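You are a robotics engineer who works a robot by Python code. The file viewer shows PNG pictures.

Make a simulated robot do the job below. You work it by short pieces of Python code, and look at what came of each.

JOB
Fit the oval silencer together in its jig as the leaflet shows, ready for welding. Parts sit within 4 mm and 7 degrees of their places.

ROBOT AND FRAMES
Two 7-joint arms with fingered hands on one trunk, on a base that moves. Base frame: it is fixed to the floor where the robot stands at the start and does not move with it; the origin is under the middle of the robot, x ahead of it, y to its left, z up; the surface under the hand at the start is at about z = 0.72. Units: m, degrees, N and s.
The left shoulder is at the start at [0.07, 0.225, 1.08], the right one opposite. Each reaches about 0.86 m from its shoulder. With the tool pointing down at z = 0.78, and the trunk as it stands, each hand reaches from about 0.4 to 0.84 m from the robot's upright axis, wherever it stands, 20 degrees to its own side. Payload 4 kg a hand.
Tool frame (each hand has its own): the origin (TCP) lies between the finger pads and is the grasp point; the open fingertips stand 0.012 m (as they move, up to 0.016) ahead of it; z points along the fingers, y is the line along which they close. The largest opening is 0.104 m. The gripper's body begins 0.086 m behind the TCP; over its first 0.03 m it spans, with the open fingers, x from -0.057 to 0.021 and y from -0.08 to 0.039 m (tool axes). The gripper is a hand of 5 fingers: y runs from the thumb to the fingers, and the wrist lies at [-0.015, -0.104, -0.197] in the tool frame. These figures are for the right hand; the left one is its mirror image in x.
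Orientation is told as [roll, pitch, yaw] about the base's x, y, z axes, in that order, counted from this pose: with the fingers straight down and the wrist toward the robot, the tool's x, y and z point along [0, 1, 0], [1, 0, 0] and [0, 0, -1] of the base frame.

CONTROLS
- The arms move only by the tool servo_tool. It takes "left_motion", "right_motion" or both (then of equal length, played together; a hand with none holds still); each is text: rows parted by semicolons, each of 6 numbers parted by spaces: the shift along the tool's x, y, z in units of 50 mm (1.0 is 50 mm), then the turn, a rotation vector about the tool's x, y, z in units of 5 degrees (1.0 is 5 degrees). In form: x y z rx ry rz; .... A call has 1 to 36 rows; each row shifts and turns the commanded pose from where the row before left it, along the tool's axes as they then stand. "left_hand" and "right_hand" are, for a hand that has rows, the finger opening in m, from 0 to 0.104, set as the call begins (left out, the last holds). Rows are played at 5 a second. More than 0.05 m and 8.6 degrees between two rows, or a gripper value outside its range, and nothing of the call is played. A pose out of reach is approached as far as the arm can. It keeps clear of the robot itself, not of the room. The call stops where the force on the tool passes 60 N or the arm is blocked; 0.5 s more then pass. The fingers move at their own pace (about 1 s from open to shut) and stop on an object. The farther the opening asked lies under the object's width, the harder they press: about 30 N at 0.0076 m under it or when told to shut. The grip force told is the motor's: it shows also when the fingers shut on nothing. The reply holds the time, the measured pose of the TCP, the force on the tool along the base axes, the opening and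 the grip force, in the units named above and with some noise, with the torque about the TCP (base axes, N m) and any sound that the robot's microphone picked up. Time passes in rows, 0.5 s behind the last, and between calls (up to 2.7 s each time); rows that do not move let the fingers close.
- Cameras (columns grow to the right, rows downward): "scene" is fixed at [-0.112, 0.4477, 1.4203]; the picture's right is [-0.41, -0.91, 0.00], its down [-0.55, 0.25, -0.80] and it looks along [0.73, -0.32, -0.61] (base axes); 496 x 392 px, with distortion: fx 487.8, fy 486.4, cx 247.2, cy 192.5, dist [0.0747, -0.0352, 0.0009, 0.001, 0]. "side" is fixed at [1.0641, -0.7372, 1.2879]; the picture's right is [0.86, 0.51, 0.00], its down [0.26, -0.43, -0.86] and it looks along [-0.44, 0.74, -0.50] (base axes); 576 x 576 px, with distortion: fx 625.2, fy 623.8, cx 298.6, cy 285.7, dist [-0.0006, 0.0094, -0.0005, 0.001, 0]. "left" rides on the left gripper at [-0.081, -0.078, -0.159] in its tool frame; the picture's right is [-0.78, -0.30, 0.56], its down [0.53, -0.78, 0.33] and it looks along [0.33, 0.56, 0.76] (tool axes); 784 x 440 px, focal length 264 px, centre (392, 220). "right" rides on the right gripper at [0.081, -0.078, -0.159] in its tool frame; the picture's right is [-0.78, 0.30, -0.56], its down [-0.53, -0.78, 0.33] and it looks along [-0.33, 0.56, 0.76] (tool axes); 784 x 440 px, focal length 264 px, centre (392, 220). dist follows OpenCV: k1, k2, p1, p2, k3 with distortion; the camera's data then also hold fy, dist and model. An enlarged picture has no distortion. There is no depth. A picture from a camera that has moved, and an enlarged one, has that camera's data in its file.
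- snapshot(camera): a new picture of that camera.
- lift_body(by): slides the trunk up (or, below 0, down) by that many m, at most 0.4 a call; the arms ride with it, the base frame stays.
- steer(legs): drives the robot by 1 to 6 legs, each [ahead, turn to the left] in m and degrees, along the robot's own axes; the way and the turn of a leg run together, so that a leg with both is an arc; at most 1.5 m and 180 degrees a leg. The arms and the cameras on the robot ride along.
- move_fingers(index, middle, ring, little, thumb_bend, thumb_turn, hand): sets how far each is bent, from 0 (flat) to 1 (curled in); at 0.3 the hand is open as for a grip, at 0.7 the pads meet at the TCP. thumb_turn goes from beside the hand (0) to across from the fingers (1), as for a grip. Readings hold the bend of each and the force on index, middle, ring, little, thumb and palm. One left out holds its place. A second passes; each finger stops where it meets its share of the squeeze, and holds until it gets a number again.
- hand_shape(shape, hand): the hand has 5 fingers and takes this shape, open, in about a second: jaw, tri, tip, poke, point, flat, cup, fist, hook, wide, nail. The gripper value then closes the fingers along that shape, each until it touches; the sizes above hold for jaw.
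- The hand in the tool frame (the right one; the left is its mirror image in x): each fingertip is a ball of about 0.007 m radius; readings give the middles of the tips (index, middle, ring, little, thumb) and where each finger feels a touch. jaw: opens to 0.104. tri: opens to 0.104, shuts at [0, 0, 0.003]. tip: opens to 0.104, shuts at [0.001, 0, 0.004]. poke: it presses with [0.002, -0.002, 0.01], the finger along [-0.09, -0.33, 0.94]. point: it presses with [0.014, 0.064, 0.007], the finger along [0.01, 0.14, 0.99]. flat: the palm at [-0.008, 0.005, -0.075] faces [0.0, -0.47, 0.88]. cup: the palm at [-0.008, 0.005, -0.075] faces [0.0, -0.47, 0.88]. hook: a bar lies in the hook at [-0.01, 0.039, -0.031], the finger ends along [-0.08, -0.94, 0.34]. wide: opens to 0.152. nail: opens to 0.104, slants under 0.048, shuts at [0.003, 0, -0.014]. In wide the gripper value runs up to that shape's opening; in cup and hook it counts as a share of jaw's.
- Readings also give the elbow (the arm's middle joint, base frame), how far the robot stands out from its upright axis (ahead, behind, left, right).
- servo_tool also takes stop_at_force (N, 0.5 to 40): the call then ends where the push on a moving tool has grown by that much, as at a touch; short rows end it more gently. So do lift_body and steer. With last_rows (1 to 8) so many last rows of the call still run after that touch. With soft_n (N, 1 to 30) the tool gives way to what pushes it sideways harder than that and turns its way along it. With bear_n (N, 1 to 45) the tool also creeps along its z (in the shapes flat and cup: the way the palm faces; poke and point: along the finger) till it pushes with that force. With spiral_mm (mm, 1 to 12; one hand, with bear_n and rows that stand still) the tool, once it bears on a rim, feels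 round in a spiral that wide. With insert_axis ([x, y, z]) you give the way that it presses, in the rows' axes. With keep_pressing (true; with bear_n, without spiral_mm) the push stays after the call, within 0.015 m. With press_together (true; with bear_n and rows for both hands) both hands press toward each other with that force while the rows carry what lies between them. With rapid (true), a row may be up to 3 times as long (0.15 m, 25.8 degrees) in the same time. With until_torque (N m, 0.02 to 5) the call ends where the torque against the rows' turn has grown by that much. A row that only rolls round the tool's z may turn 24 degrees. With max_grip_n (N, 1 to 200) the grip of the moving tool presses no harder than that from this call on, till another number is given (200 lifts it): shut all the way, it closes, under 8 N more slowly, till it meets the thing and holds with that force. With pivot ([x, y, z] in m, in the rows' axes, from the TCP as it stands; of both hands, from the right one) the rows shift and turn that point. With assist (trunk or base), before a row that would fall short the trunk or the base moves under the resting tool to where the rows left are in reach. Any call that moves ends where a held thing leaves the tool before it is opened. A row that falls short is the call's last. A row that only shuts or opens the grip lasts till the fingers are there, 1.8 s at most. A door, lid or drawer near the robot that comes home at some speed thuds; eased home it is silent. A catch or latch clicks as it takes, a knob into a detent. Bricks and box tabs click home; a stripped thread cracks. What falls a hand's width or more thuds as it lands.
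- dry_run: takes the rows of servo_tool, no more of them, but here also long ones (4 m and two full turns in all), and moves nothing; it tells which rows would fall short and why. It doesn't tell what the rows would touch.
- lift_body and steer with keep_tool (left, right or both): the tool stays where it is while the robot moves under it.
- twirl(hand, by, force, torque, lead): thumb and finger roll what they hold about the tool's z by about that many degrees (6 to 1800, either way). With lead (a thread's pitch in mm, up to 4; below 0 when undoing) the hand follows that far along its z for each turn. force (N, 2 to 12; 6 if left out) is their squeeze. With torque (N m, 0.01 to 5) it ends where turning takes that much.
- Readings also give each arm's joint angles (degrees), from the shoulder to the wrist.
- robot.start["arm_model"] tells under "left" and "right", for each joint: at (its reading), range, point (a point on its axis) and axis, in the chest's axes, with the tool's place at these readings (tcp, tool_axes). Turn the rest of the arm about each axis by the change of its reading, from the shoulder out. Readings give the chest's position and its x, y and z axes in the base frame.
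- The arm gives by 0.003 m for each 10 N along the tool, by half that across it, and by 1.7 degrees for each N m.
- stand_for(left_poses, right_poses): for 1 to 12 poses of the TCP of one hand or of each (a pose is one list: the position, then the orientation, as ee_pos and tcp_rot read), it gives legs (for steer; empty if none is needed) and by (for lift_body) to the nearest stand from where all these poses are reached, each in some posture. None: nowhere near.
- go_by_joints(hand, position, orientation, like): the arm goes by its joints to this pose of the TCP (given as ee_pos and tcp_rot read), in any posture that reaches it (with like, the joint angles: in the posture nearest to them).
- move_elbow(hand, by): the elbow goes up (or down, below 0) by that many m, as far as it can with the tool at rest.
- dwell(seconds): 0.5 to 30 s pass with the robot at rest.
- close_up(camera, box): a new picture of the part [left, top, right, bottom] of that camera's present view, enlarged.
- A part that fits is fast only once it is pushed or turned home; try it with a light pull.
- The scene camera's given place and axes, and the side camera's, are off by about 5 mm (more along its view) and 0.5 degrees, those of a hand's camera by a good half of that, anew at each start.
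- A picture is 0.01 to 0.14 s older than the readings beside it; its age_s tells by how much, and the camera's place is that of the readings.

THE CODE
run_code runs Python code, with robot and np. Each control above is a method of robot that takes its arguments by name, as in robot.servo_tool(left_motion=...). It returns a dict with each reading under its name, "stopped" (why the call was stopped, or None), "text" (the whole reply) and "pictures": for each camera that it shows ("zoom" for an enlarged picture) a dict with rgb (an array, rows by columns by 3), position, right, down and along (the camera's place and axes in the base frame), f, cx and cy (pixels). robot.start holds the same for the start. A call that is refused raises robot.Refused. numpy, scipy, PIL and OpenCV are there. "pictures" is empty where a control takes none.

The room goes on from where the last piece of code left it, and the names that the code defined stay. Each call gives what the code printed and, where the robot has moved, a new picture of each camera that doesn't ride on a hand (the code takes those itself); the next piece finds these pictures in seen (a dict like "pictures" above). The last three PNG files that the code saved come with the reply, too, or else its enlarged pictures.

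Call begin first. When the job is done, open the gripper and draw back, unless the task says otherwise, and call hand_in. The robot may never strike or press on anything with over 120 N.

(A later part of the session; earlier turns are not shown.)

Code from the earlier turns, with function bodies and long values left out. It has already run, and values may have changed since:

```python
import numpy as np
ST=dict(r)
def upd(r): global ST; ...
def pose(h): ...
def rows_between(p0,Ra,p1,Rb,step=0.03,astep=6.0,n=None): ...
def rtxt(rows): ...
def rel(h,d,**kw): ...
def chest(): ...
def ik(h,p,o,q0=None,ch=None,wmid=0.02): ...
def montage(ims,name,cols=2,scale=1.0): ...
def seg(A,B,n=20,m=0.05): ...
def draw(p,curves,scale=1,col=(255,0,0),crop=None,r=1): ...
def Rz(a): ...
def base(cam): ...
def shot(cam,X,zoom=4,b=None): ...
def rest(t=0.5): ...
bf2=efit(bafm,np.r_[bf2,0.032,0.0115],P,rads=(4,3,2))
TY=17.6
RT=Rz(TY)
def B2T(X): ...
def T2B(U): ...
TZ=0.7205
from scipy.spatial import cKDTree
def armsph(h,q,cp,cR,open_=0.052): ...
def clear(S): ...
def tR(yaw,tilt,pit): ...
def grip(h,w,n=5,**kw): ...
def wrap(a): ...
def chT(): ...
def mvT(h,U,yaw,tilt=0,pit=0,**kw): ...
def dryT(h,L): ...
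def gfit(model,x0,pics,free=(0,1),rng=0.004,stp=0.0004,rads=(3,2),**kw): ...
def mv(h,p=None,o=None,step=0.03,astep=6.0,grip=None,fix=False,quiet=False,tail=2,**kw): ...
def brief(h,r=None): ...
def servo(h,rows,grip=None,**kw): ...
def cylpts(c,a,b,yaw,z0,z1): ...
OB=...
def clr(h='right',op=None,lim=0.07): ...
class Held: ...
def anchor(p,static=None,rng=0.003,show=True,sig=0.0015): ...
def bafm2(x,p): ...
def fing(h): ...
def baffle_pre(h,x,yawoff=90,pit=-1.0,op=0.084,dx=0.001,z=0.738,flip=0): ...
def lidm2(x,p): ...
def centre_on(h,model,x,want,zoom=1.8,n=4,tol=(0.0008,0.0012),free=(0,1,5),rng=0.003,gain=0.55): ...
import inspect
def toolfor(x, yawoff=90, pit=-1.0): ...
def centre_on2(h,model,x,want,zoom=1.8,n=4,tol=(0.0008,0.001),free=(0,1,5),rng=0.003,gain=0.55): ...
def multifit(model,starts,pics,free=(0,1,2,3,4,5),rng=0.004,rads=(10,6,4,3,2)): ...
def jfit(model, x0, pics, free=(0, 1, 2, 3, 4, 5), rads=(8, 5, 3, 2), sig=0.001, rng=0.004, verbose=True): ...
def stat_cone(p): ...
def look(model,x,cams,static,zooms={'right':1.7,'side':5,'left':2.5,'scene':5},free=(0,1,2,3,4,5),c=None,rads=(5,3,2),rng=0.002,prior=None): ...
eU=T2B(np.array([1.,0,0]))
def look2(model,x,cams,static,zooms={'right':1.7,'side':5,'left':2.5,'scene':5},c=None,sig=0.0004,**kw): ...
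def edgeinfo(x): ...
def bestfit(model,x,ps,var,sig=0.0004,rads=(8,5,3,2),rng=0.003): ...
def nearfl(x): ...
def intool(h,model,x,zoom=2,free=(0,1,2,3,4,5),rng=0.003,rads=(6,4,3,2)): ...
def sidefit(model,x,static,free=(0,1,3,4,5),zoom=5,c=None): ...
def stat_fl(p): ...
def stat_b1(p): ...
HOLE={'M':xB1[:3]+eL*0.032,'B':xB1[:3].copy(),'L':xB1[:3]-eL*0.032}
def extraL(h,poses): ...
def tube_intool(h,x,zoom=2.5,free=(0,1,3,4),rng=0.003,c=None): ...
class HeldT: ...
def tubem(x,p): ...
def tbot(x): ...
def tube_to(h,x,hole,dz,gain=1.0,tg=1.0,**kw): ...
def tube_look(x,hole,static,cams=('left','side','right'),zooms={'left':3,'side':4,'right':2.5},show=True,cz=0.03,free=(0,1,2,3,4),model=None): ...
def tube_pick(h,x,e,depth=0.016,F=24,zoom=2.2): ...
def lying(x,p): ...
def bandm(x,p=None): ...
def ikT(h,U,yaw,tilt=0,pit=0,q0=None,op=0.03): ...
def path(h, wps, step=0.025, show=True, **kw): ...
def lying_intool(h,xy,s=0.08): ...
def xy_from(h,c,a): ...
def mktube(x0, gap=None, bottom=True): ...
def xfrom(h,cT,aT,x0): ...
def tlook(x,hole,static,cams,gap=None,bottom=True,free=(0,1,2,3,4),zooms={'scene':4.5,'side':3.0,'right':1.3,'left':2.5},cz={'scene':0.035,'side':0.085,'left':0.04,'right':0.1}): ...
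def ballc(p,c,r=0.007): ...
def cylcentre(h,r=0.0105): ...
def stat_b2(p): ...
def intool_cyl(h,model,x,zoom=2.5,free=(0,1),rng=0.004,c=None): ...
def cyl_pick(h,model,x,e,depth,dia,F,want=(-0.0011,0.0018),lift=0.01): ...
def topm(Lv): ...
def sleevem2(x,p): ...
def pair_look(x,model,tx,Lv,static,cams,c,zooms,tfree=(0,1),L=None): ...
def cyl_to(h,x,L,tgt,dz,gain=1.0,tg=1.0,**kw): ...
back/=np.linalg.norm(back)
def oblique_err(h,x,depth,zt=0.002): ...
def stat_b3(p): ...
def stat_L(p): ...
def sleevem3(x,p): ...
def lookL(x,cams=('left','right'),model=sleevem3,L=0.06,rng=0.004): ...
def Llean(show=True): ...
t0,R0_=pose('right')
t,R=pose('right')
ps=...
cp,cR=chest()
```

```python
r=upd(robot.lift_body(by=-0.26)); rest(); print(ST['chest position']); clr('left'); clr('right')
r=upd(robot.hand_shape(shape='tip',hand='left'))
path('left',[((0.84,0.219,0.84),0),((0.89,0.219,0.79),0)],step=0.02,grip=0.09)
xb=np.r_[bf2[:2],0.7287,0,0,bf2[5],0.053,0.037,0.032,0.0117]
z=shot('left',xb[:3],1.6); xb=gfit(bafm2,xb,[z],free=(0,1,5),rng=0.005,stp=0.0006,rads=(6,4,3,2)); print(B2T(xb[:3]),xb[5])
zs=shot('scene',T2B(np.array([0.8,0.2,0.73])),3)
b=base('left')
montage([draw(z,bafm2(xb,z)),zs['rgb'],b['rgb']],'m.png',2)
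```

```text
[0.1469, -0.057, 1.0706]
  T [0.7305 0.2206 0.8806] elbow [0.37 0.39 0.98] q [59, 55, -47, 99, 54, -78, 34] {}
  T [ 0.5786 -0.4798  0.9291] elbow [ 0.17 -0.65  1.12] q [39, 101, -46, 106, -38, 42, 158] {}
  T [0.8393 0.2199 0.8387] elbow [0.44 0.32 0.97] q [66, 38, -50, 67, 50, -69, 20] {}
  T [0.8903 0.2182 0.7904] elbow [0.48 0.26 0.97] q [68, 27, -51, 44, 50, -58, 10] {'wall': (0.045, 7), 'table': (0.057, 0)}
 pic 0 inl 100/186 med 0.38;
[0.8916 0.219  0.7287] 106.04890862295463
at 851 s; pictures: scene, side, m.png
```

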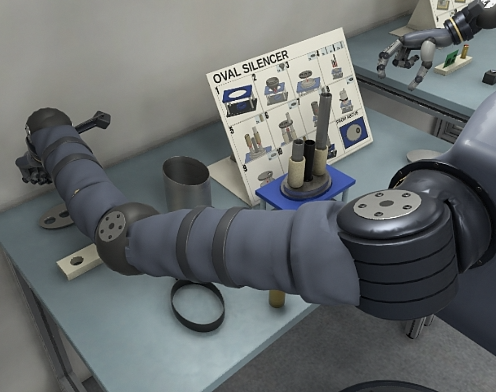

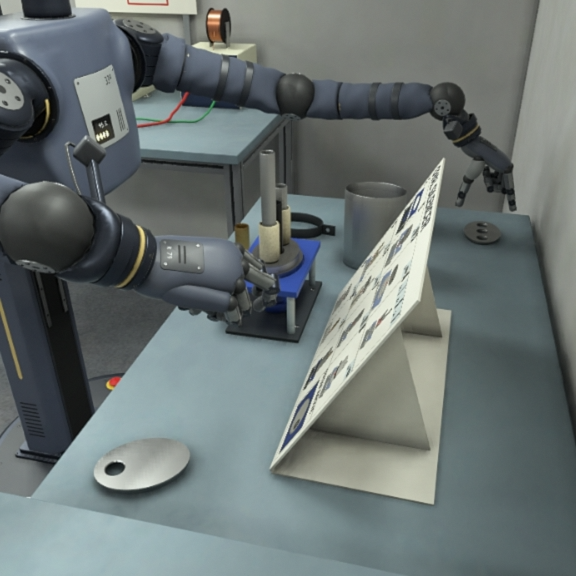

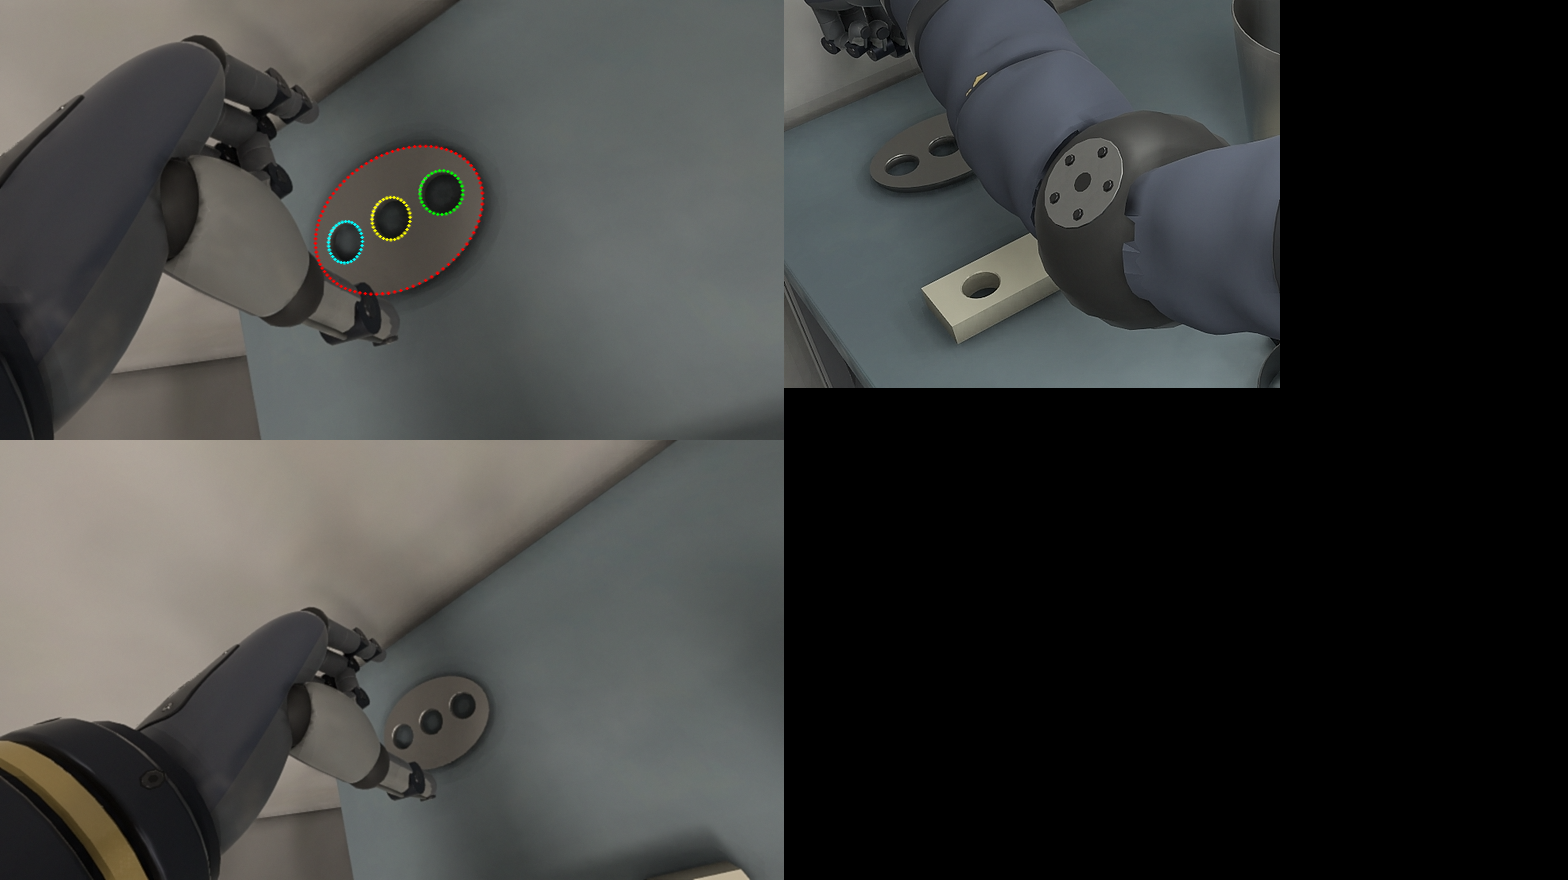

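```python
def pinch_flat(h,x,want,F=12,yawoff=-90):
    baffle_pre(h,x,yawoff=yawoff,pit=-1.0,op=0.084,dx=0,z=0.739); clr(h)
    x,z=centre_on(h,bafm2,x,want)
    r=servo(h,[np.zeros(6)]*6,bear_n=4); brief(h,r)
    r=servo(h,[np.zeros(6)]*7,0.0,bear_n=4,max_grip_n=F); brief(h,r); fing(h)
    return x,z
xb,z=pinch_flat('left',xb,(-0.001,0.001))
t,R=pose('left'); d=T2B(np.array([0.818,0.20,0]))-np.r_[xb[:2],0]; d[2]=0
rows=rows_between(t,R,t+d,R,0.008)+[np.zeros(6)]
r=servo('left',rows,bear_n=3); brief('left',r); fing('left')
xb[:2]+=(pose('left')[0]-t)[:2]
z=shot('left',xb[:3],1.4); xb=gfit(bafm2,xb,[z],free=(0,1,5),rng=0.004,stp=0.0006,rads=(6,4,3,2)); print(B2T(xb[:3]),xb[5])
rack=[seg(T2B(np.array([u_,0.1,0.7357])),T2B(np.array([u_,0.3,0.7357])),30) for u_ in (0.7165,0.7595)]
montage([draw(z,bafm2(xb,z)+rack)],'m.png',1)
```

```text
left t=854.3 pos=[0.7837, 0.4772, 0.7397] rot=[0.0, -0.9, 15.8] F=[0.16, -0.1, 0.21] T=[0.03, -0.01, 0.02] w=0.0835 g=0.1
  T [0.8913 0.2179 0.7397] elbow [0.47 0.25 0.95] q [65, 25, -50, 38, 50, -51, 5] {'wall': (0.047, 8), 'table': (0.005, 4)}
  in tool [ 0.76 -0.69 10.99] yaw diff 91.01
  in tool [ 0.73  1.26 11.52] yaw diff 90.45
  in tool [-1.33  1.68 10.53] yaw diff 90.38
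left t=857.2 pos=[0.7828, 0.4798, 0.7313] rot=[0.0, -0.9, 15.8] F=[0.13, 0.14, 0.65] T=[-0.06, 0.13, 0.01] w=0.0836 g=0.1
left t=859.6 pos=[0.7822, 0.4795, 0.7312] rot=[0.1, -0.7, 15.9] F=[-0.96, -0.11, 3.79] T=[-0.06, 0.23, 0.02] w=0.0679 g=12.3
  ff [10.7, 0.0, 0.0, 0.0, 13.9, 0.0] bend [0.46, 1.0, 1.0, 1.0, 0.41, 1.0] I[-0.2, 37.5, 3.6]/[-0.4, 34.0, 4.3] M[9.4, -1.9, -58.7]/None T[-0.3, -45.8, 2.6]/[-1.1, -43.1, 4.4]
left t=862.3 pos=[0.718, 0.4394, 0.731] rot=[0.0, -1.0, 15.9] F=[1.5, 0.4, 3.0] T=[0.04, 0.0, 0.03] w=0.0692 g=11.5
  ff [12.3, 0.0, 0.0, 0.0, 12.1, 0.0] bend [0.45, 1.0, 1.0, 1.0, 0.41, 1.0] I[-0.1, 38.6, 4.2]/[0.2, 34.7, 4.9] M[9.4, -1.9, -58.7]/None T[-0.1, -45.2, 3.4]/[0.2, -39.9, 3.8]
 pic 0 inl 94/186 med 0.41;
[0.8157 0.199  0.7287] 105.58789408210379
at 862 s; pictures: scene, side, m.png
```

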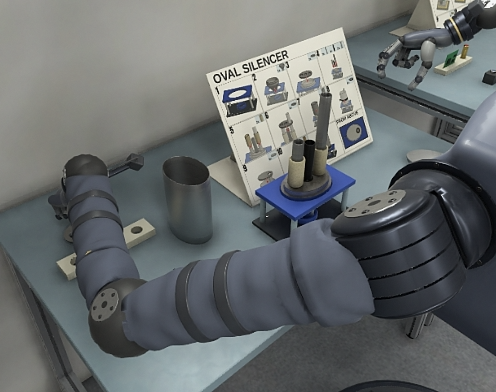

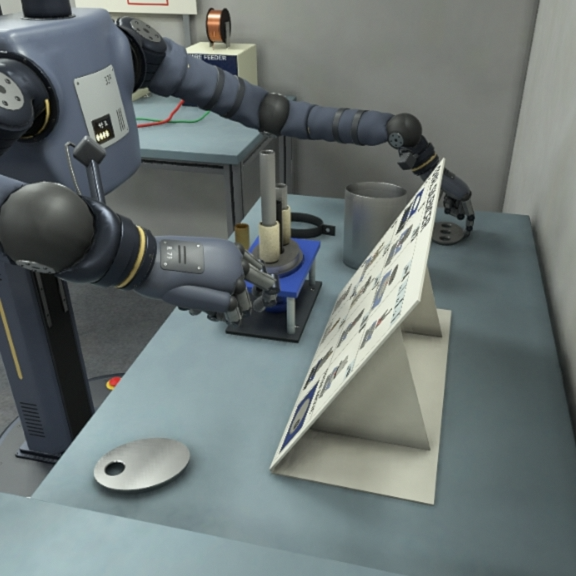

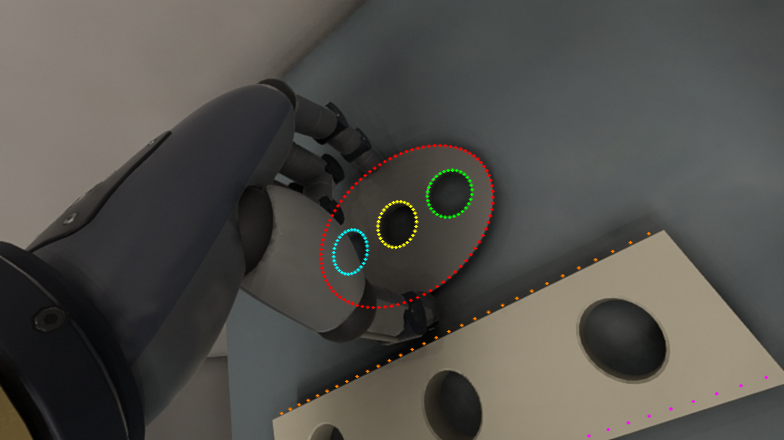

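```python
t,R=pose('left'); U_=np.array([0,0,1.]); d=-eU; D=0.8157-0.737
seq_=[U_*0.014,U_*0.011+d*0.001,d*0.017,d*(D-0.018)/2,d*(D-0.018)/2,-U_*0.008,U_*0]
rows=[np.r_[R.T@s/0.05,0,0,0] for s in seq_]
print(robot.dry_run(left_motion=rtxt(rows))['text'].split('\n')[0])
r=servo('left',rows); brief('left',r); fing('left')
r=grip('left',0.09); brief('left',r)
rel('left',[0,0,0.025])
xb[:3]+=d*D+[0,0,0.015]
z=shot('left',xb[:3],1.4); zs=shot('scene',xb[:3],4)
montage([draw(z,bafm2(xb,z)),zs['rgb']],'m.png',2)
```

```text
every row is in reach
left t=863.3 pos=[0.7183, 0.4386, 0.748] rot=[-0.1, -0.9, 15.9] F=[0.3, 0.1, 0.8] T=[0.02, 0.03, -0.04] w=0.0212 g=0.0 STOPPED: stopped in row 3 (left hand): the held thing left the tool; the commanded pose is now the measured one | stopped in row 3 (left hand): the held thing left the tool; the commanded pose is now the measured one
  ff [0.1, 0.0, 0.1, 0.1, 0.0, 0.0] bend [0.61, 0.93, 0.95, 0.96, 0.61, 1.0] I[0.6, 17.9, 3.5]/None M[9.5, -3.4, -48.4]/None T[-0.5, -20.2, 3.4]/None
left t=869.4 pos=[0.7171, 0.4381, 0.7488] rot=[-0.1, -0.9, 15.9] F=[0.03, -0.15, -0.09] T=[0.0, 0.0, 0.0] w=0.0944 g=0.1
left t=870.2 pos=[0.7163, 0.4388, 0.774] rot=[-0.1, -0.9, 15.9] F=[-0.89, 0.17, 0.06] T=[-0.02, 0.0, -0.01] w=0.0944 g=0.1
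at 870 s; pictures: scene, side, m.png
```

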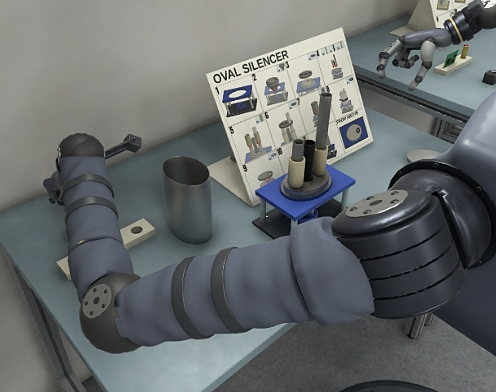

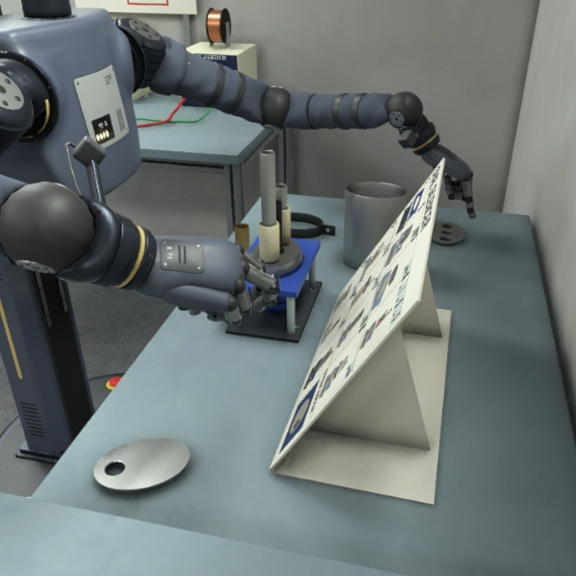

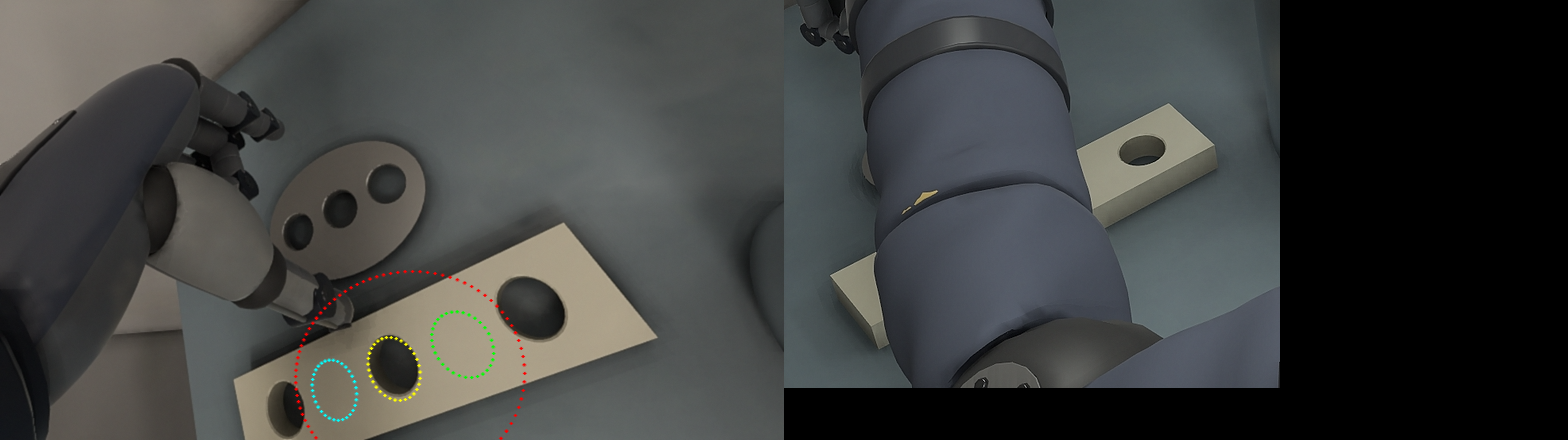

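```python
xb[:3]-=d*D+[0,0,0.015]
xb=gfit(bafm2,xb,[z],free=(0,1,5),rng=0.006,stp=0.0006,rads=(6,4,3,2)); print(B2T(xb[:3]),xb[5])
def tipz(h):
    t,R=pose(h); F=[t+R@np.array(ST[h+'_fingertips'][i]) for i in (0,4)]
    Fz=np.array(ST[h+'_ft_force']); Tq=np.array(ST[h+'_wrist_torque'])
    print('   tips above table %.1f %.1f'%tuple((f[2]-TZ)*1000 for f in F),'TCP z %.4f'%t[2],'pit %.1f'%ST[h+'_tcp_rot'][1],'Fz %.1f'%Fz[2],'lever along y %.3f'%(np.cross([0,0,1.],Tq)@R[:,1]/max(Fz[2],0.5)))
baffle_pre('left',xb,yawoff=-90,pit=0.3,op=0.080,dx=0,z=0.739)
xb,z=centre_on('left',bafm2,xb,(-0.001,0.001))
for Fb in (4,10,18):
    r=servo('left',[np.zeros(6)]*8,bear_n=Fb,keep_pressing=True); tipz('left'); fing('left')
r=servo('left',[np.zeros(6)]*6,bear_n=3); tipz('left')
montage([shot('left',xb[:3],1.6)['rgb']],'m.png',1)
```

```text
pic 0 inl 130/186 med 0.25;
[0.8191 0.1976 0.7287] 105.15263358293882
left t=873.1 pos=[0.7233, 0.4357, 0.74] rot=[0.2, 0.2, 15.0] F=[-0.04, 0.0, -0.29] T=[0.04, 0.02, -0.03] w=0.0807 g=0.1
  in tool [ 0.24 -2.63 11.31] yaw diff 89.83
  in tool [-1.89  0.29 10.89] yaw diff 90.10
  in tool [-1.88  0.16 10.99] yaw diff 90.15
  in tool [ 0.86  1.23 11.5 ] yaw diff 89.78
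  in tool [-1.36  1.14 10.29] yaw diff 89.75
   tips above table 7.5 7.1 TCP z 0.7313 pit 0.0 Fz 4.9 lever along y -0.008
  ff [2.0, 0.0, 0.0, 0.0, 2.4, 0.1] bend [0.39, 0.93, 0.95, 0.96, 0.38, 0.99] I[-0.9, 46.4, 3.3]/[-3.3, 51.7, 11.1] M[9.0, -3.9, -46.9]/None T[0.0, -48.4, 3.7]/[-3.5, -53.9, 10.8]
   tips above table 5.8 7.2 TCP z 0.7311 pit -0.2 Fz 11.1 lever along y -0.004
  ff [9.1, 0.0, 0.0, 0.0, 8.8, 0.0] bend [0.42, 0.96, 0.99, 0.99, 0.41, 1.0] I[-0.4, 43.3, 5.0]/[-2.4, 44.4, 9.6] M[9.2, -3.5, -51.9]/None T[0.2, -43.1, 3.2]/[-2.6, -44.5, 9.2]
   tips above table 5.7 6.9 TCP z 0.7304 pit 0.0 Fz 17.6 lever along y -0.034
  ff [2.8, 0.0, 0.0, 0.0, 15.1, 0.0] bend [0.4, 0.94, 0.96, 0.97, 0.41, 1.0] I[-0.1, 46.0, 4.2]/[-3.0, 51.3, 10.8] M[8.5, -3.5, -48.7]/None T[0.3, -43.7, 3.0]/[-3.3, -50.3, 10.9]
   tips above table 6.5 7.7 TCP z 0.7314 pit 0.1 Fz 2.8 lever along y -0.027
at 883 s; pictures: scene, side, m.png
```

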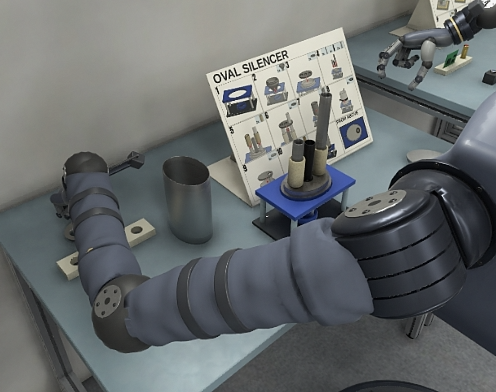

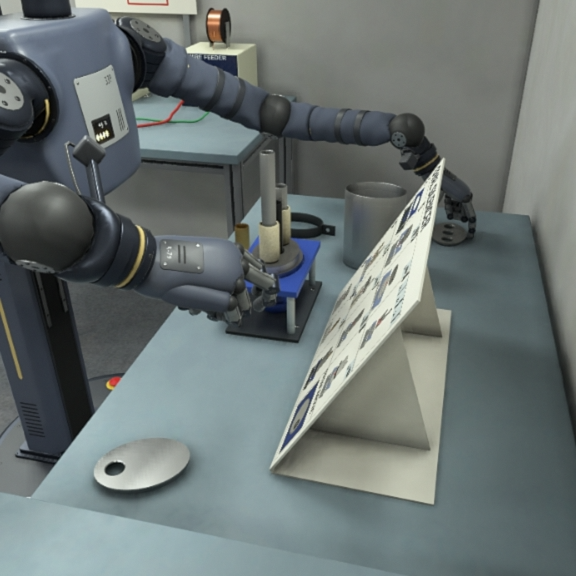

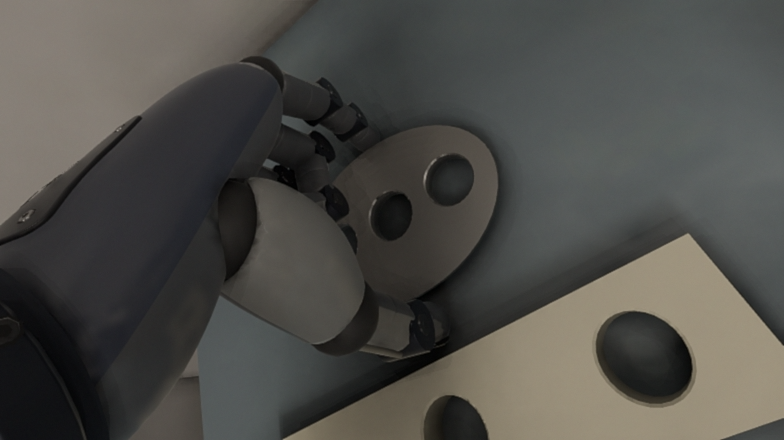

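```python
def hop_now(h,d,D,F=8,bear=8):
    r=servo(h,[np.zeros(6)]*4,bear_n=bear,keep_pressing=True)
    r=servo(h,[np.zeros(6)]*3,0.0,bear_n=bear,max_grip_n=F); t,R=pose(h); st_=dict(ST)
    seq_=[U_*0.021,U_*0.004+d*0.012,d*(D-0.012)/2,d*(D-0.012)/2,-U_*0.007]
    r=servo(h,[np.r_[R.T@s/0.05,0,0,0] for s in seq_])
    print('closed w=%.4f g=%.1f z=%.4f'%(st_[h+'_grip_width'],st_[h+'_grip_force'],t[2]),st_[h+'_touch'],st_[h+'_fingertips'][0],st_[h+'_fingertips'][4]); brief(h,r); fing(h)
    r2=grip(h,0.09); rel(h,[0,0,0.025]); return r
D=B2T(xb[:3])[0]-0.737
r=hop_now('left',d,D)
z=shot('left',xb[:3]+d*D*0.5,1.2)
montage([z['rgb']],'m.png',1)
```

```text
closed w=0.0694 g=8.0 z=0.7317 [[-0.0007, 0.0409, 0.0065], None, None, None, [-0.0017, -0.0417, 0.007]] [-0.0001, 0.0421, 0.0037] [0.0004, -0.0431, 0.0024]
left t=886.5 pos=[0.7123, 0.4319, 0.7487] rot=[0.0, 0.2, 14.9] F=[-0.2, -0.2, 1.0] T=[0.0, 0.03, 0.04] w=0.0259 g=0.1 STOPPED: stopped in row 4 (left hand): the held thing left the tool; the commanded pose is now the measured one | stopped in row 4 (left hand): the held thing left the tool; the commanded pose is now the measured one
  ff [0.1, 0.1, 0.0, 0.0, 0.0, 0.0] bend [0.58, 0.93, 0.95, 0.96, 0.59, 1.0] I[0.0, 21.2, 3.6]/None M[8.6, -3.6, -47.2]/None T[-0.3, -22.3, 2.7]/None
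left t=889.1 pos=[0.7106, 0.4328, 0.7753] rot=[0.0, 0.1, 14.9] F=[-0.08, -0.3, 0.11] T=[-0.02, 0.02, -0.02] w=0.0877 g=0.1
at 889 s; pictures: scene, side, m.png
```

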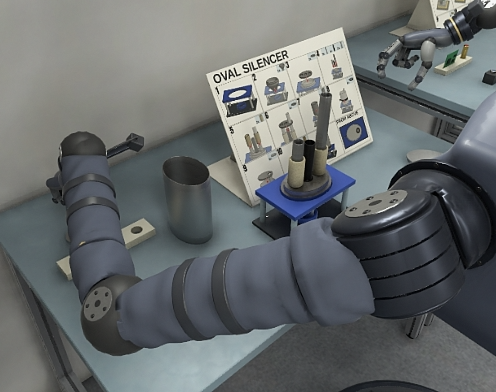

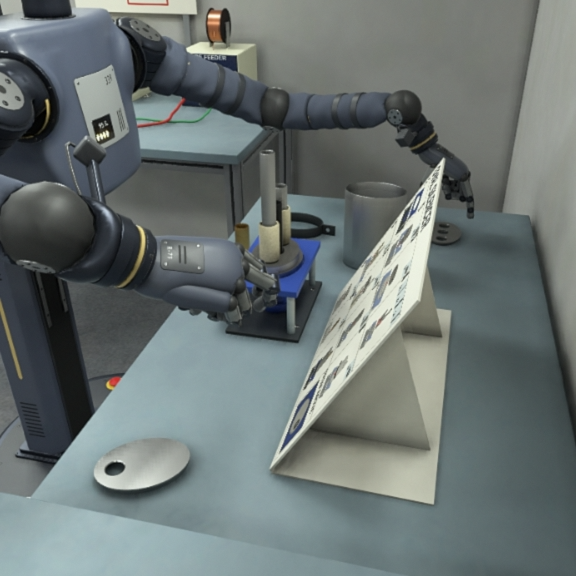

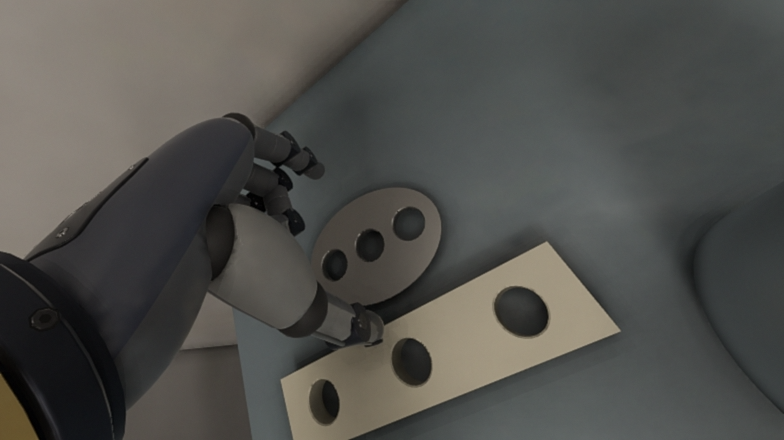

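```python
xb=gfit(bafm2,xb,[z],free=(0,1,5),rng=0.012,stp=0.001,rads=(6,4,3,2)); print(B2T(xb[:3]),xb[5])
r=upd(robot.move_fingers(index=0.24,middle=0.24,ring=0.95,little=0.95,thumb_bend=0.24,thumb_turn=1,hand='left')); print(ST['left_fingertips'],ST['left_grip_width'],ST['left_shape'])
path('left',[((0.84,0.10,0.79),0),((0.84,0.10,0.75),0)],step=0.015)
ims=[shot('scene',pose('left')[0],5)['rgb'],shot('left',pose('left')[0],1.3)['rgb']]
montage(ims,'m.png',2)
```

```text
pic 0 inl 128/186 med 0.33;
[0.8108 0.1977 0.7287] 104.21243584989072
[[-0.0065, 0.062, 0.0017], [0.0093, -0.0015, -0.0375], [0.0252, -0.0122, -0.056], [0.0343, -0.0121, -0.0625], [0.0, -0.0638, -0.0001]] 0.1112 fingers
  T [0.8416 0.1016 0.7897] elbow [0.46 0.25 0.93] q [60, 25, -49, 69, 36, -70, 31] {'table': (0.056, 4), 'shell': (0.047, 5)}
  T [0.8396 0.099  0.7497] elbow [0.46 0.25 0.92] q [58, 24, -52, 67, 34, -65, 33] {'table': (0.017, 4), 'shell': (0.022, 14)}
at 894 s; pictures: scene, side, m.png
```

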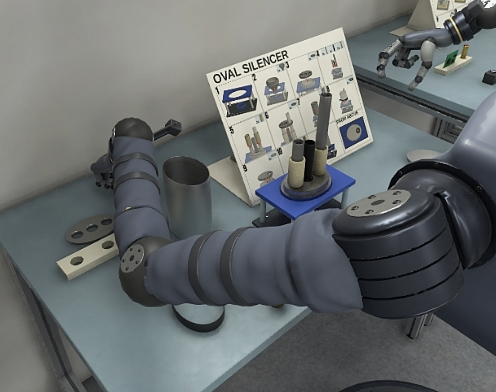

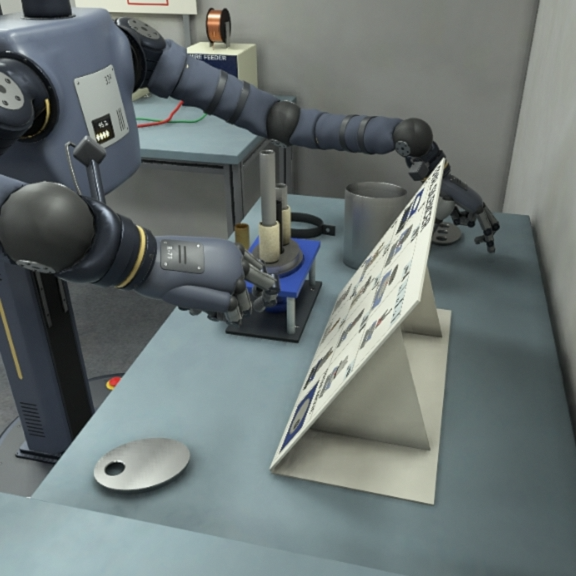

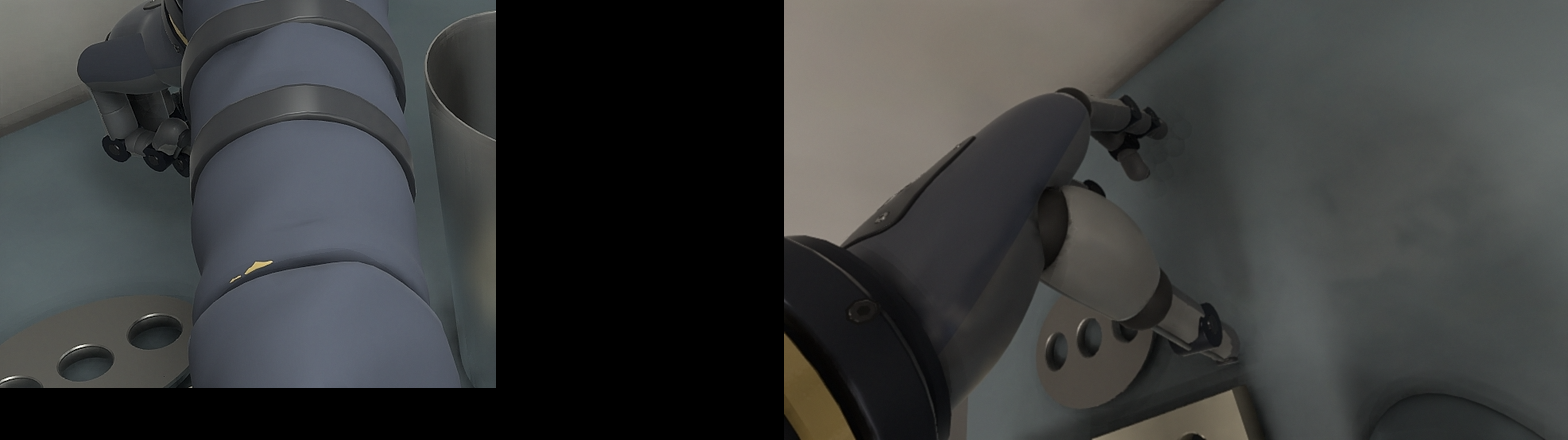

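```python
path('left',[((0.875,0.115,0.75),0)],step=0.015)
r=upd(robot.move_fingers(index=0.27,middle=0.27,thumb_bend=0.27,hand='left')); print(ST['left_fingertips'],ST['left_grip_width'])
F_=np.array(ST['left_fingertips']); pit=-np.degrees(np.arctan2(F_[0,2]-F_[4,2],F_[0,1]-F_[4,1])); print(pit)
mvT('left',(0.875,0.115,0.737),0,0,pit); clr('left')
for Fb in (4,10,18):
    r=servo('left',[np.zeros(6)]*8,bear_n=Fb,keep_pressing=True); tipz('left'); fing('left')
rel('left',[0,0,0.03])
```

```text
T [0.8751 0.1137 0.7504] elbow [0.47 0.23 0.94] q [62, 20, -51, 53, 38, -60, 24] {'wall': (0.054, 1), 'table': (0.018, 4), 'shell': (0.044, 14)}
[[-0.0063, 0.0606, 0.0019], [0.0106, 0.049, -0.0005], [0.0237, -0.0148, -0.0541], [0.0336, -0.0142, -0.0587], [0.0004, -0.0624, 0.0008]] 0.1062
-0.5123876204323214
left t=897.8 pos=[0.7979, 0.3749, 0.7368] rot=[0.0, -0.4, 17.3] F=[-0.03, -0.14, 0.11] T=[0.01, -0.02, 0.0] w=0.1077 g=0.1
  T [0.8739 0.1161 0.7368] elbow [0.47 0.23 0.93] q [61, 20, -51, 52, 37, -58, 24] {'wall': (0.056, 1), 'table': (0.004, 4), 'shell': (0.037, 14)}
   tips above table 9.5 7.7 TCP z 0.7302 pit -1.1 Fz 4.4 lever along y 0.056
  ff [0.0, 4.1, 0.0, 0.1, 0.1, 0.0] bend [0.28, 0.28, 0.95, 0.95, 0.28, 0.97] I[-6.4, 61.1, 1.4]/None M[12.0, 61.9, 3.6]/[9.5, 65.9, 10.3] T[0.4, -62.4, 0.8]/None
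   tips above table 8.0 5.7 TCP z 0.7282 pit -1.6 Fz 10.2 lever along y 0.029
  ff [0.0, 6.9, 0.1, 0.0, 2.6, 0.0] bend [0.28, 0.26, 0.95, 0.95, 0.14, 0.97] I[-6.4, 61.1, 1.4]/None M[10.4, 65.4, 2.8]/[10.2, 69.4, 9.6] T[-0.8, -63.1, 0.2]/[-0.2, -62.3, 5.6]
   tips above table 7.3 4.8 TCP z 0.7273 pit -1.8 Fz 18.0 lever along y 0.014
  ff [0.1, 10.9, 0.0, 0.0, 7.3, 0.0] bend [0.28, 0.26, 0.95, 0.95, 0.2, 0.98] I[-6.4, 61.1, 1.4]/None M[10.4, 65.4, 2.8]/[10.1, 69.9, 10.2] T[-0.7, -63.7, 0.0]/[-1.2, -63.7, 5.2]
left t=904.4 pos=[0.8012, 0.3748, 0.7392] rot=[0.0, -0.5, 17.4] F=[-0.91, -0.18, 0.89] T=[-0.01, 0.01, -0.01] w=0.1087 g=0.1 STOPPED: stopped in row 3 (left hand): the held thing left the tool; the commanded pose is now the measured one | stopped in row 3 (left hand): the held thing left the tool; the commanded pose is now the measured one
at 904 s; pictures: scene, side
```

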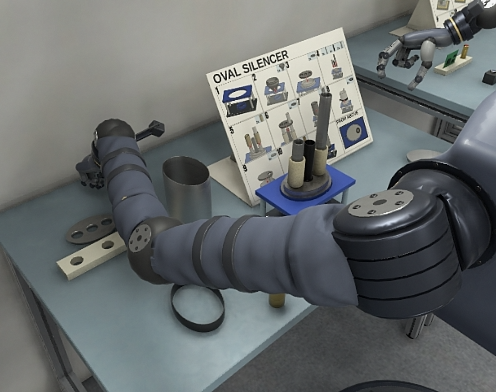

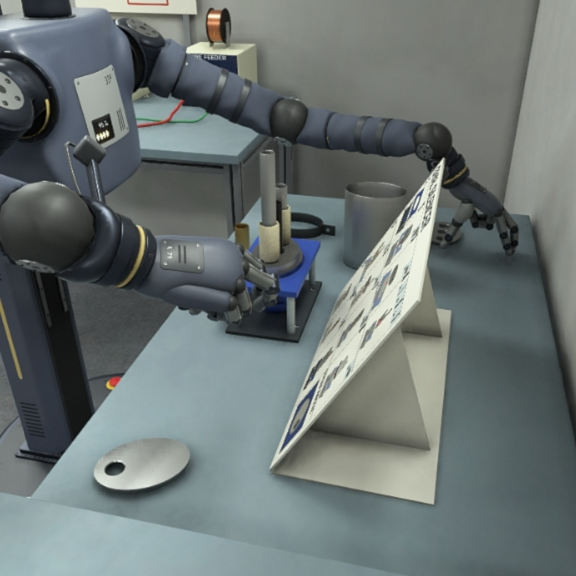

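```python
rel('left',[0,0,0.04])
r=upd(robot.hand_shape(shape='tip',hand='left'))
path('left',[((0.83,0.197,0.785),0)],step=0.02,grip=0.082)
dryT('left',[((0.811,0.1977,0.74),-3),((0.828,0.19,0.732),38),((0.828,0.19,0.79),38),((0.828,0.19,0.79),-50),((0.828,0.19,0.727),-50),((0.828,0.19,0.755),-50),((0.738,0.2,0.755),-90),((0.738,0.2,0.742),-90),((0.738,0.2,0.79),-90),((0.738,0.2,0.79),0)])
ikT('left',(0.828,0.19,0.732),38,op=0.045); ikT('left',(0.828,0.19,0.727),-50,op=0.06); ikT('left',(0.738,0.2,0.742),-90,op=0.06)
z=shot('left',xb[:3],1.4); xb=gfit(bafm2,xb,[z],free=(0,1,5),rng=0.004,stp=0.0006,rads=(6,4,3,2)); print(B2T(xb[:3]),xb[5])
montage([draw(z,bafm2(xb,z)+rack)],'m.png',1)
```

```text
left t=905.4 pos=[0.7993, 0.3732, 0.7817] rot=[-0.2, -0.4, 17.5] F=[0.04, -0.22, -0.05] T=[-0.01, 0.0, -0.03] w=0.1087 g=0.0
  T [0.831  0.1979 0.7842] elbow [0.43 0.31 0.93] q [56, 35, -44, 70, 42, -66, 22] {'table': (0.052, 4), 'shell': (0.067, 14)}
every row is in reach
[0.828 0.19  0.732] 38 0 0 q [ 63.  30. -67.  64.  30. -75.  73.] e 0.0000 elb [0.46 0.28 0.95] {'table': (-0.0, 0)}
[0.828 0.19  0.727] -50 0 0 q [ 63.  28. -46.  38.  82. -65. -57.] e 0.0000 elb [0.46 0.27 0.95] {'table': (-0.005, 4)}
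[0.738 0.2   0.742] -90 0 0 q [ 66.  37. -61.  47. 104. -84. -88.] e 0.0000 elb [0.44 0.31 0.97] {'table': (0.01, 0)}
 pic 0 inl 121/186 med 0.28;
[0.8114 0.1976 0.7287] 104.96516191735913
at 908 s; pictures: scene, side, m.png
```

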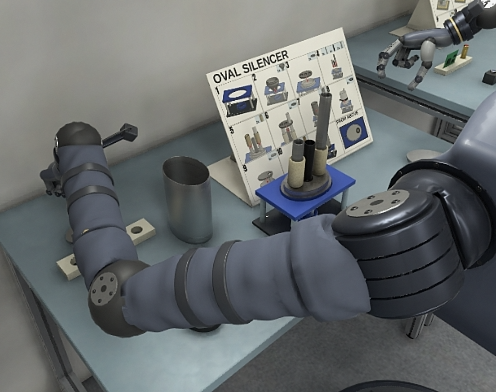

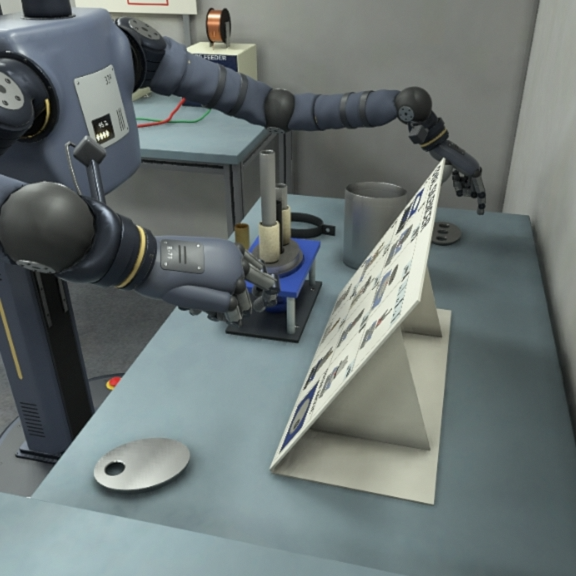

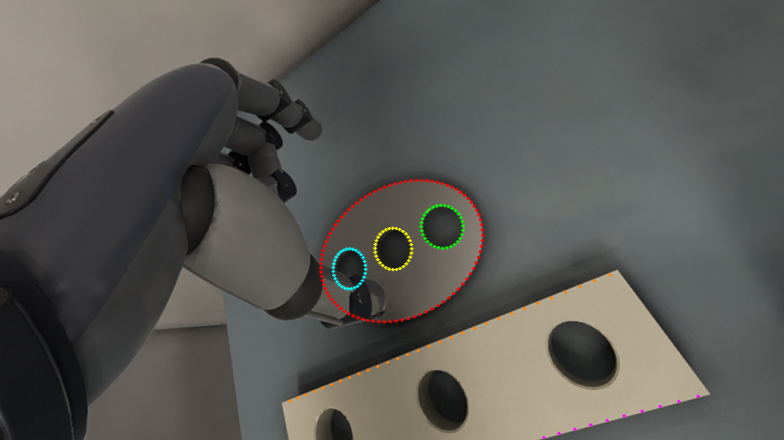

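```python
R=RT@tR(wrap(xb[5]-TY-90),0,0.3); P=np.r_[xb[:2],0.742]+R[:,1]*0.0235; P[2]=0.742
mv('left',P+[0,0,0.01],R,grip=0.034,step=0.015); mv('left',P,R,fix=True)
xb,z=centre_on('left',bafm2,xb,(-0.001,-0.0225))
r=servo('left',[np.zeros(6)]*7,bear_n=3); tipz('left'); fing('left')
r=servo('left',[np.zeros(6)]*6,0.0,bear_n=3,max_grip_n=8); brief('left',r); fing('left')
t,R=pose('left'); Hb=Held('left',xb)
tgt=T2B(np.array([0.828,0.19,0.7287])); dR=Rz(wrap(130+TY-xb[5]))
rows=rows_between(t,R,t+(tgt-xb[:3])*[1,1,0],R,0.005)
t1=t+(tgt-xb[:3])*[1,1,0]; t2=tgt+dR@(t1-tgt); rows+=rows_between(t1,R,t2,dR@R,0.005,3.5)+[np.zeros(6)]
r=servo('left',rows,bear_n=2.5); brief('left',r); fing('left'); clr('left')
xb=Hb.now(); xb[2]=0.7287; xb[3:5]=0
r=grip('left',0.034); rel('left',[0,0,0.05],step=0.01)
z=shot('left',xb[:3],1.4); xb=gfit(bafm2,xb,[z],free=(0,1,5),rng=0.005,stp=0.0006,rads=(10,6,4,3,2)); print(B2T(xb[:3]),xb[5]-TY)
montage([draw(z,bafm2(xb,z)+rack)],'m.png',1)
```

```text
left t=909.2 pos=[0.7359, 0.4387, 0.7515] rot=[0.0, 0.4, 15.5] F=[0.1, 0.32, -0.09] T=[0.03, 0.05, 0.0] w=0.0353 g=0.0
left t=911.3 pos=[0.7363, 0.4397, 0.7417] rot=[0.0, 0.3, 14.9] F=[0.11, -0.16, 0.1] T=[0.02, 0.0, 0.03] w=0.0347 g=0.0
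  in tool [ -0.67 -23.38  13.12] yaw diff 90.12
   tips above table 8.2 9.1 TCP z 0.7328 pit 0.4 Fz -0.9 lever along y 0.000
  ff [0.0, 0.0, 0.0, 0.0, 0.0, 0.1] bend [0.57, 0.93, 0.95, 0.96, 0.57, 1.0] I[0.0, 24.2, 3.9]/None M[9.5, -4.3, -47.4]/None T[0.1, -25.1, 3.4]/None
left t=915.5 pos=[0.7379, 0.4394, 0.733] rot=[0.0, 0.3, 14.9] F=[-0.57, -0.24, 3.35] T=[-0.01, 0.04, 0.01] w=0.0232 g=5.0
  ff [3.7, 0.1, 0.1, 0.0, 5.3, 0.0] bend [0.63, 0.98, 0.99, 1.0, 0.61, 1.0] I[-0.4, 15.8, 3.3]/[0.5, 12.1, 4.4] M[7.7, -3.9, -55.1]/None T[1.6, -18.8, 3.5]/[-0.8, -13.2, 5.8]
left t=919.3 pos=[0.7446, 0.4521, 0.736] rot=[0.0, 0.2, 57.4] F=[0.2, -0.6, 3.2] T=[0.02, 0.0, -0.09] w=0.0201 g=8.3
  ff [6.2, 0.0, 0.0, 0.0, 8.0, 0.1] bend [0.69, 1.0, 1.0, 1.0, 0.62, 1.0] I[-0.4, 10.7, 2.4]/[2.0, 9.9, 8.7] M[8.1, -3.0, -59.1]/None T[-0.7, -14.5, 1.4]/[-0.5, -16.0, 9.6]
  T [0.8464 0.2058 0.736 ] elbow [0.46 0.24 0.92] q [57, 22, -45, 56, 16, -77, 61] {'table': (0.005, 1), 'shell': (0.06, 32)}
left t=922.6 pos=[0.7448, 0.4531, 0.7848] rot=[0.0, 0.2, 57.4] F=[-0.13, 0.12, 0.48] T=[-0.02, 0.01, 0.01] w=0.0337 g=0.1
 pic 0 inl 114/186 med 0.40;
[0.8248 0.1904 0.7287] 117.22076166816913
at 923 s; pictures: scene, side, m.png
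```

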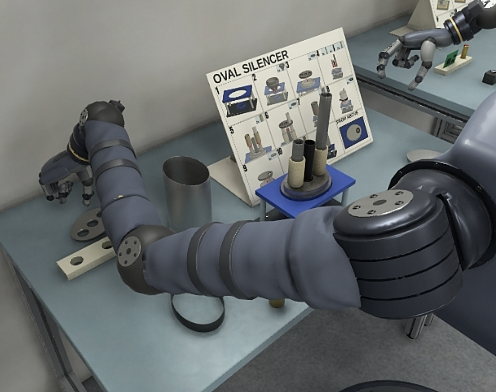

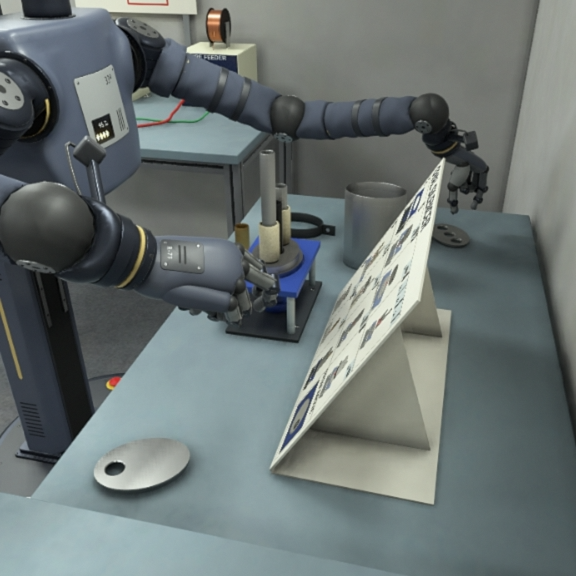

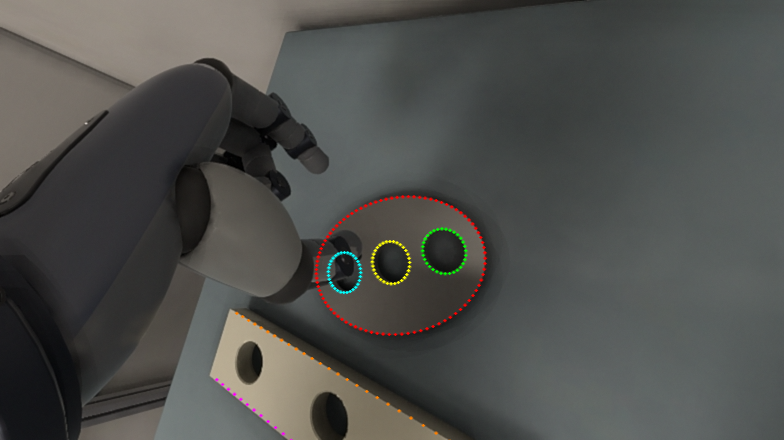

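```python
rel('left',[0,0,0.06],step=0.02)
r=upd(robot.lift_body(by=-0.05)); rest(); clr('right'); clr('left')
yw=wrap(xb[5]-TY-180); XT=B2T(xb[:3])
ikT('left',(XT[0],XT[1],0.727),yw,op=0.06)
path('left',[((XT[0],XT[1],0.80),0),((XT[0],XT[1],0.78),yw)],step=0.02)
r=upd(robot.hand_shape(shape='wide',hand='left'))
r=grip('left',0.116,n=6); print(ST['left_fingertips'],ST['left_bend'],ST['left_grip_width'])
r=upd(robot.move_fingers(ring=0.95,little=0.95,hand='left')); r=upd(robot.dwell(seconds=1)); print(ST['left_fingertips'],ST['left_bend'],ST['left_grip_width'])
z=shot('left',xb[:3],1.3); montage([draw(z,bafm2(xb,z)+rack),shot('scene',xb[:3],4)['rgb']],'m.png',2)
```

```text
left t=923.7 pos=[0.7442, 0.4526, 0.8448] rot=[-0.1, 0.2, 57.4] F=[-0.06, 0.0, 0.24] T=[0.0, 0.0, 0.03] w=0.0337 g=0.0
  T [ 0.5789 -0.4801  0.8802] elbow [ 0.18 -0.65  1.07] q [38, 101, -46, 106, -38, 41, 158] {}
  T [0.8465 0.2067 0.7963] elbow [0.48 0.25 0.91] q [65, 24, -42, 63, 19, -89, 57] {'table': (0.064, 1)}
[0.825 0.19  0.727] -62.77923833183087 0 0 q [ 71.  26. -49.  29.  89. -75. -70.] e 0.0000 elb [0.48 0.26 0.94] {'table': (-0.006, 4)}
  T [0.8243 0.1914 0.7988] elbow [0.44 0.3  0.89] q [59, 33, -38, 74, 41, -77, 21] {'table': (0.067, 0)}
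  T [0.8258 0.1896 0.7808] elbow [0.48 0.26 0.94] q [71, 25, -35, 35, 75, -83, -65] {'table': (0.049, 4)}
[[-0.0056, 0.0639, -0.0006], [0.0111, 0.0651, 0.0015], [0.0261, 0.0663, -0.0028], [0.0424, 0.0595, -0.0219], [-0.0001, -0.0646, -0.0018]] [0.28, 0.27, 0.26, 0.27, 0.15, 0.97] 0.1168
[[-0.0056, 0.0639, -0.0006], [0.0111, 0.0651, 0.0015], [0.031, 0.0292, 0.0005], [0.0483, 0.0249, -0.0092], [-0.0001, -0.0646, -0.0018]] [0.28, 0.27, 0.53, 0.55, 0.13, 0.98] 0.1145
at 936 s; pictures: scene, side, m.png
```

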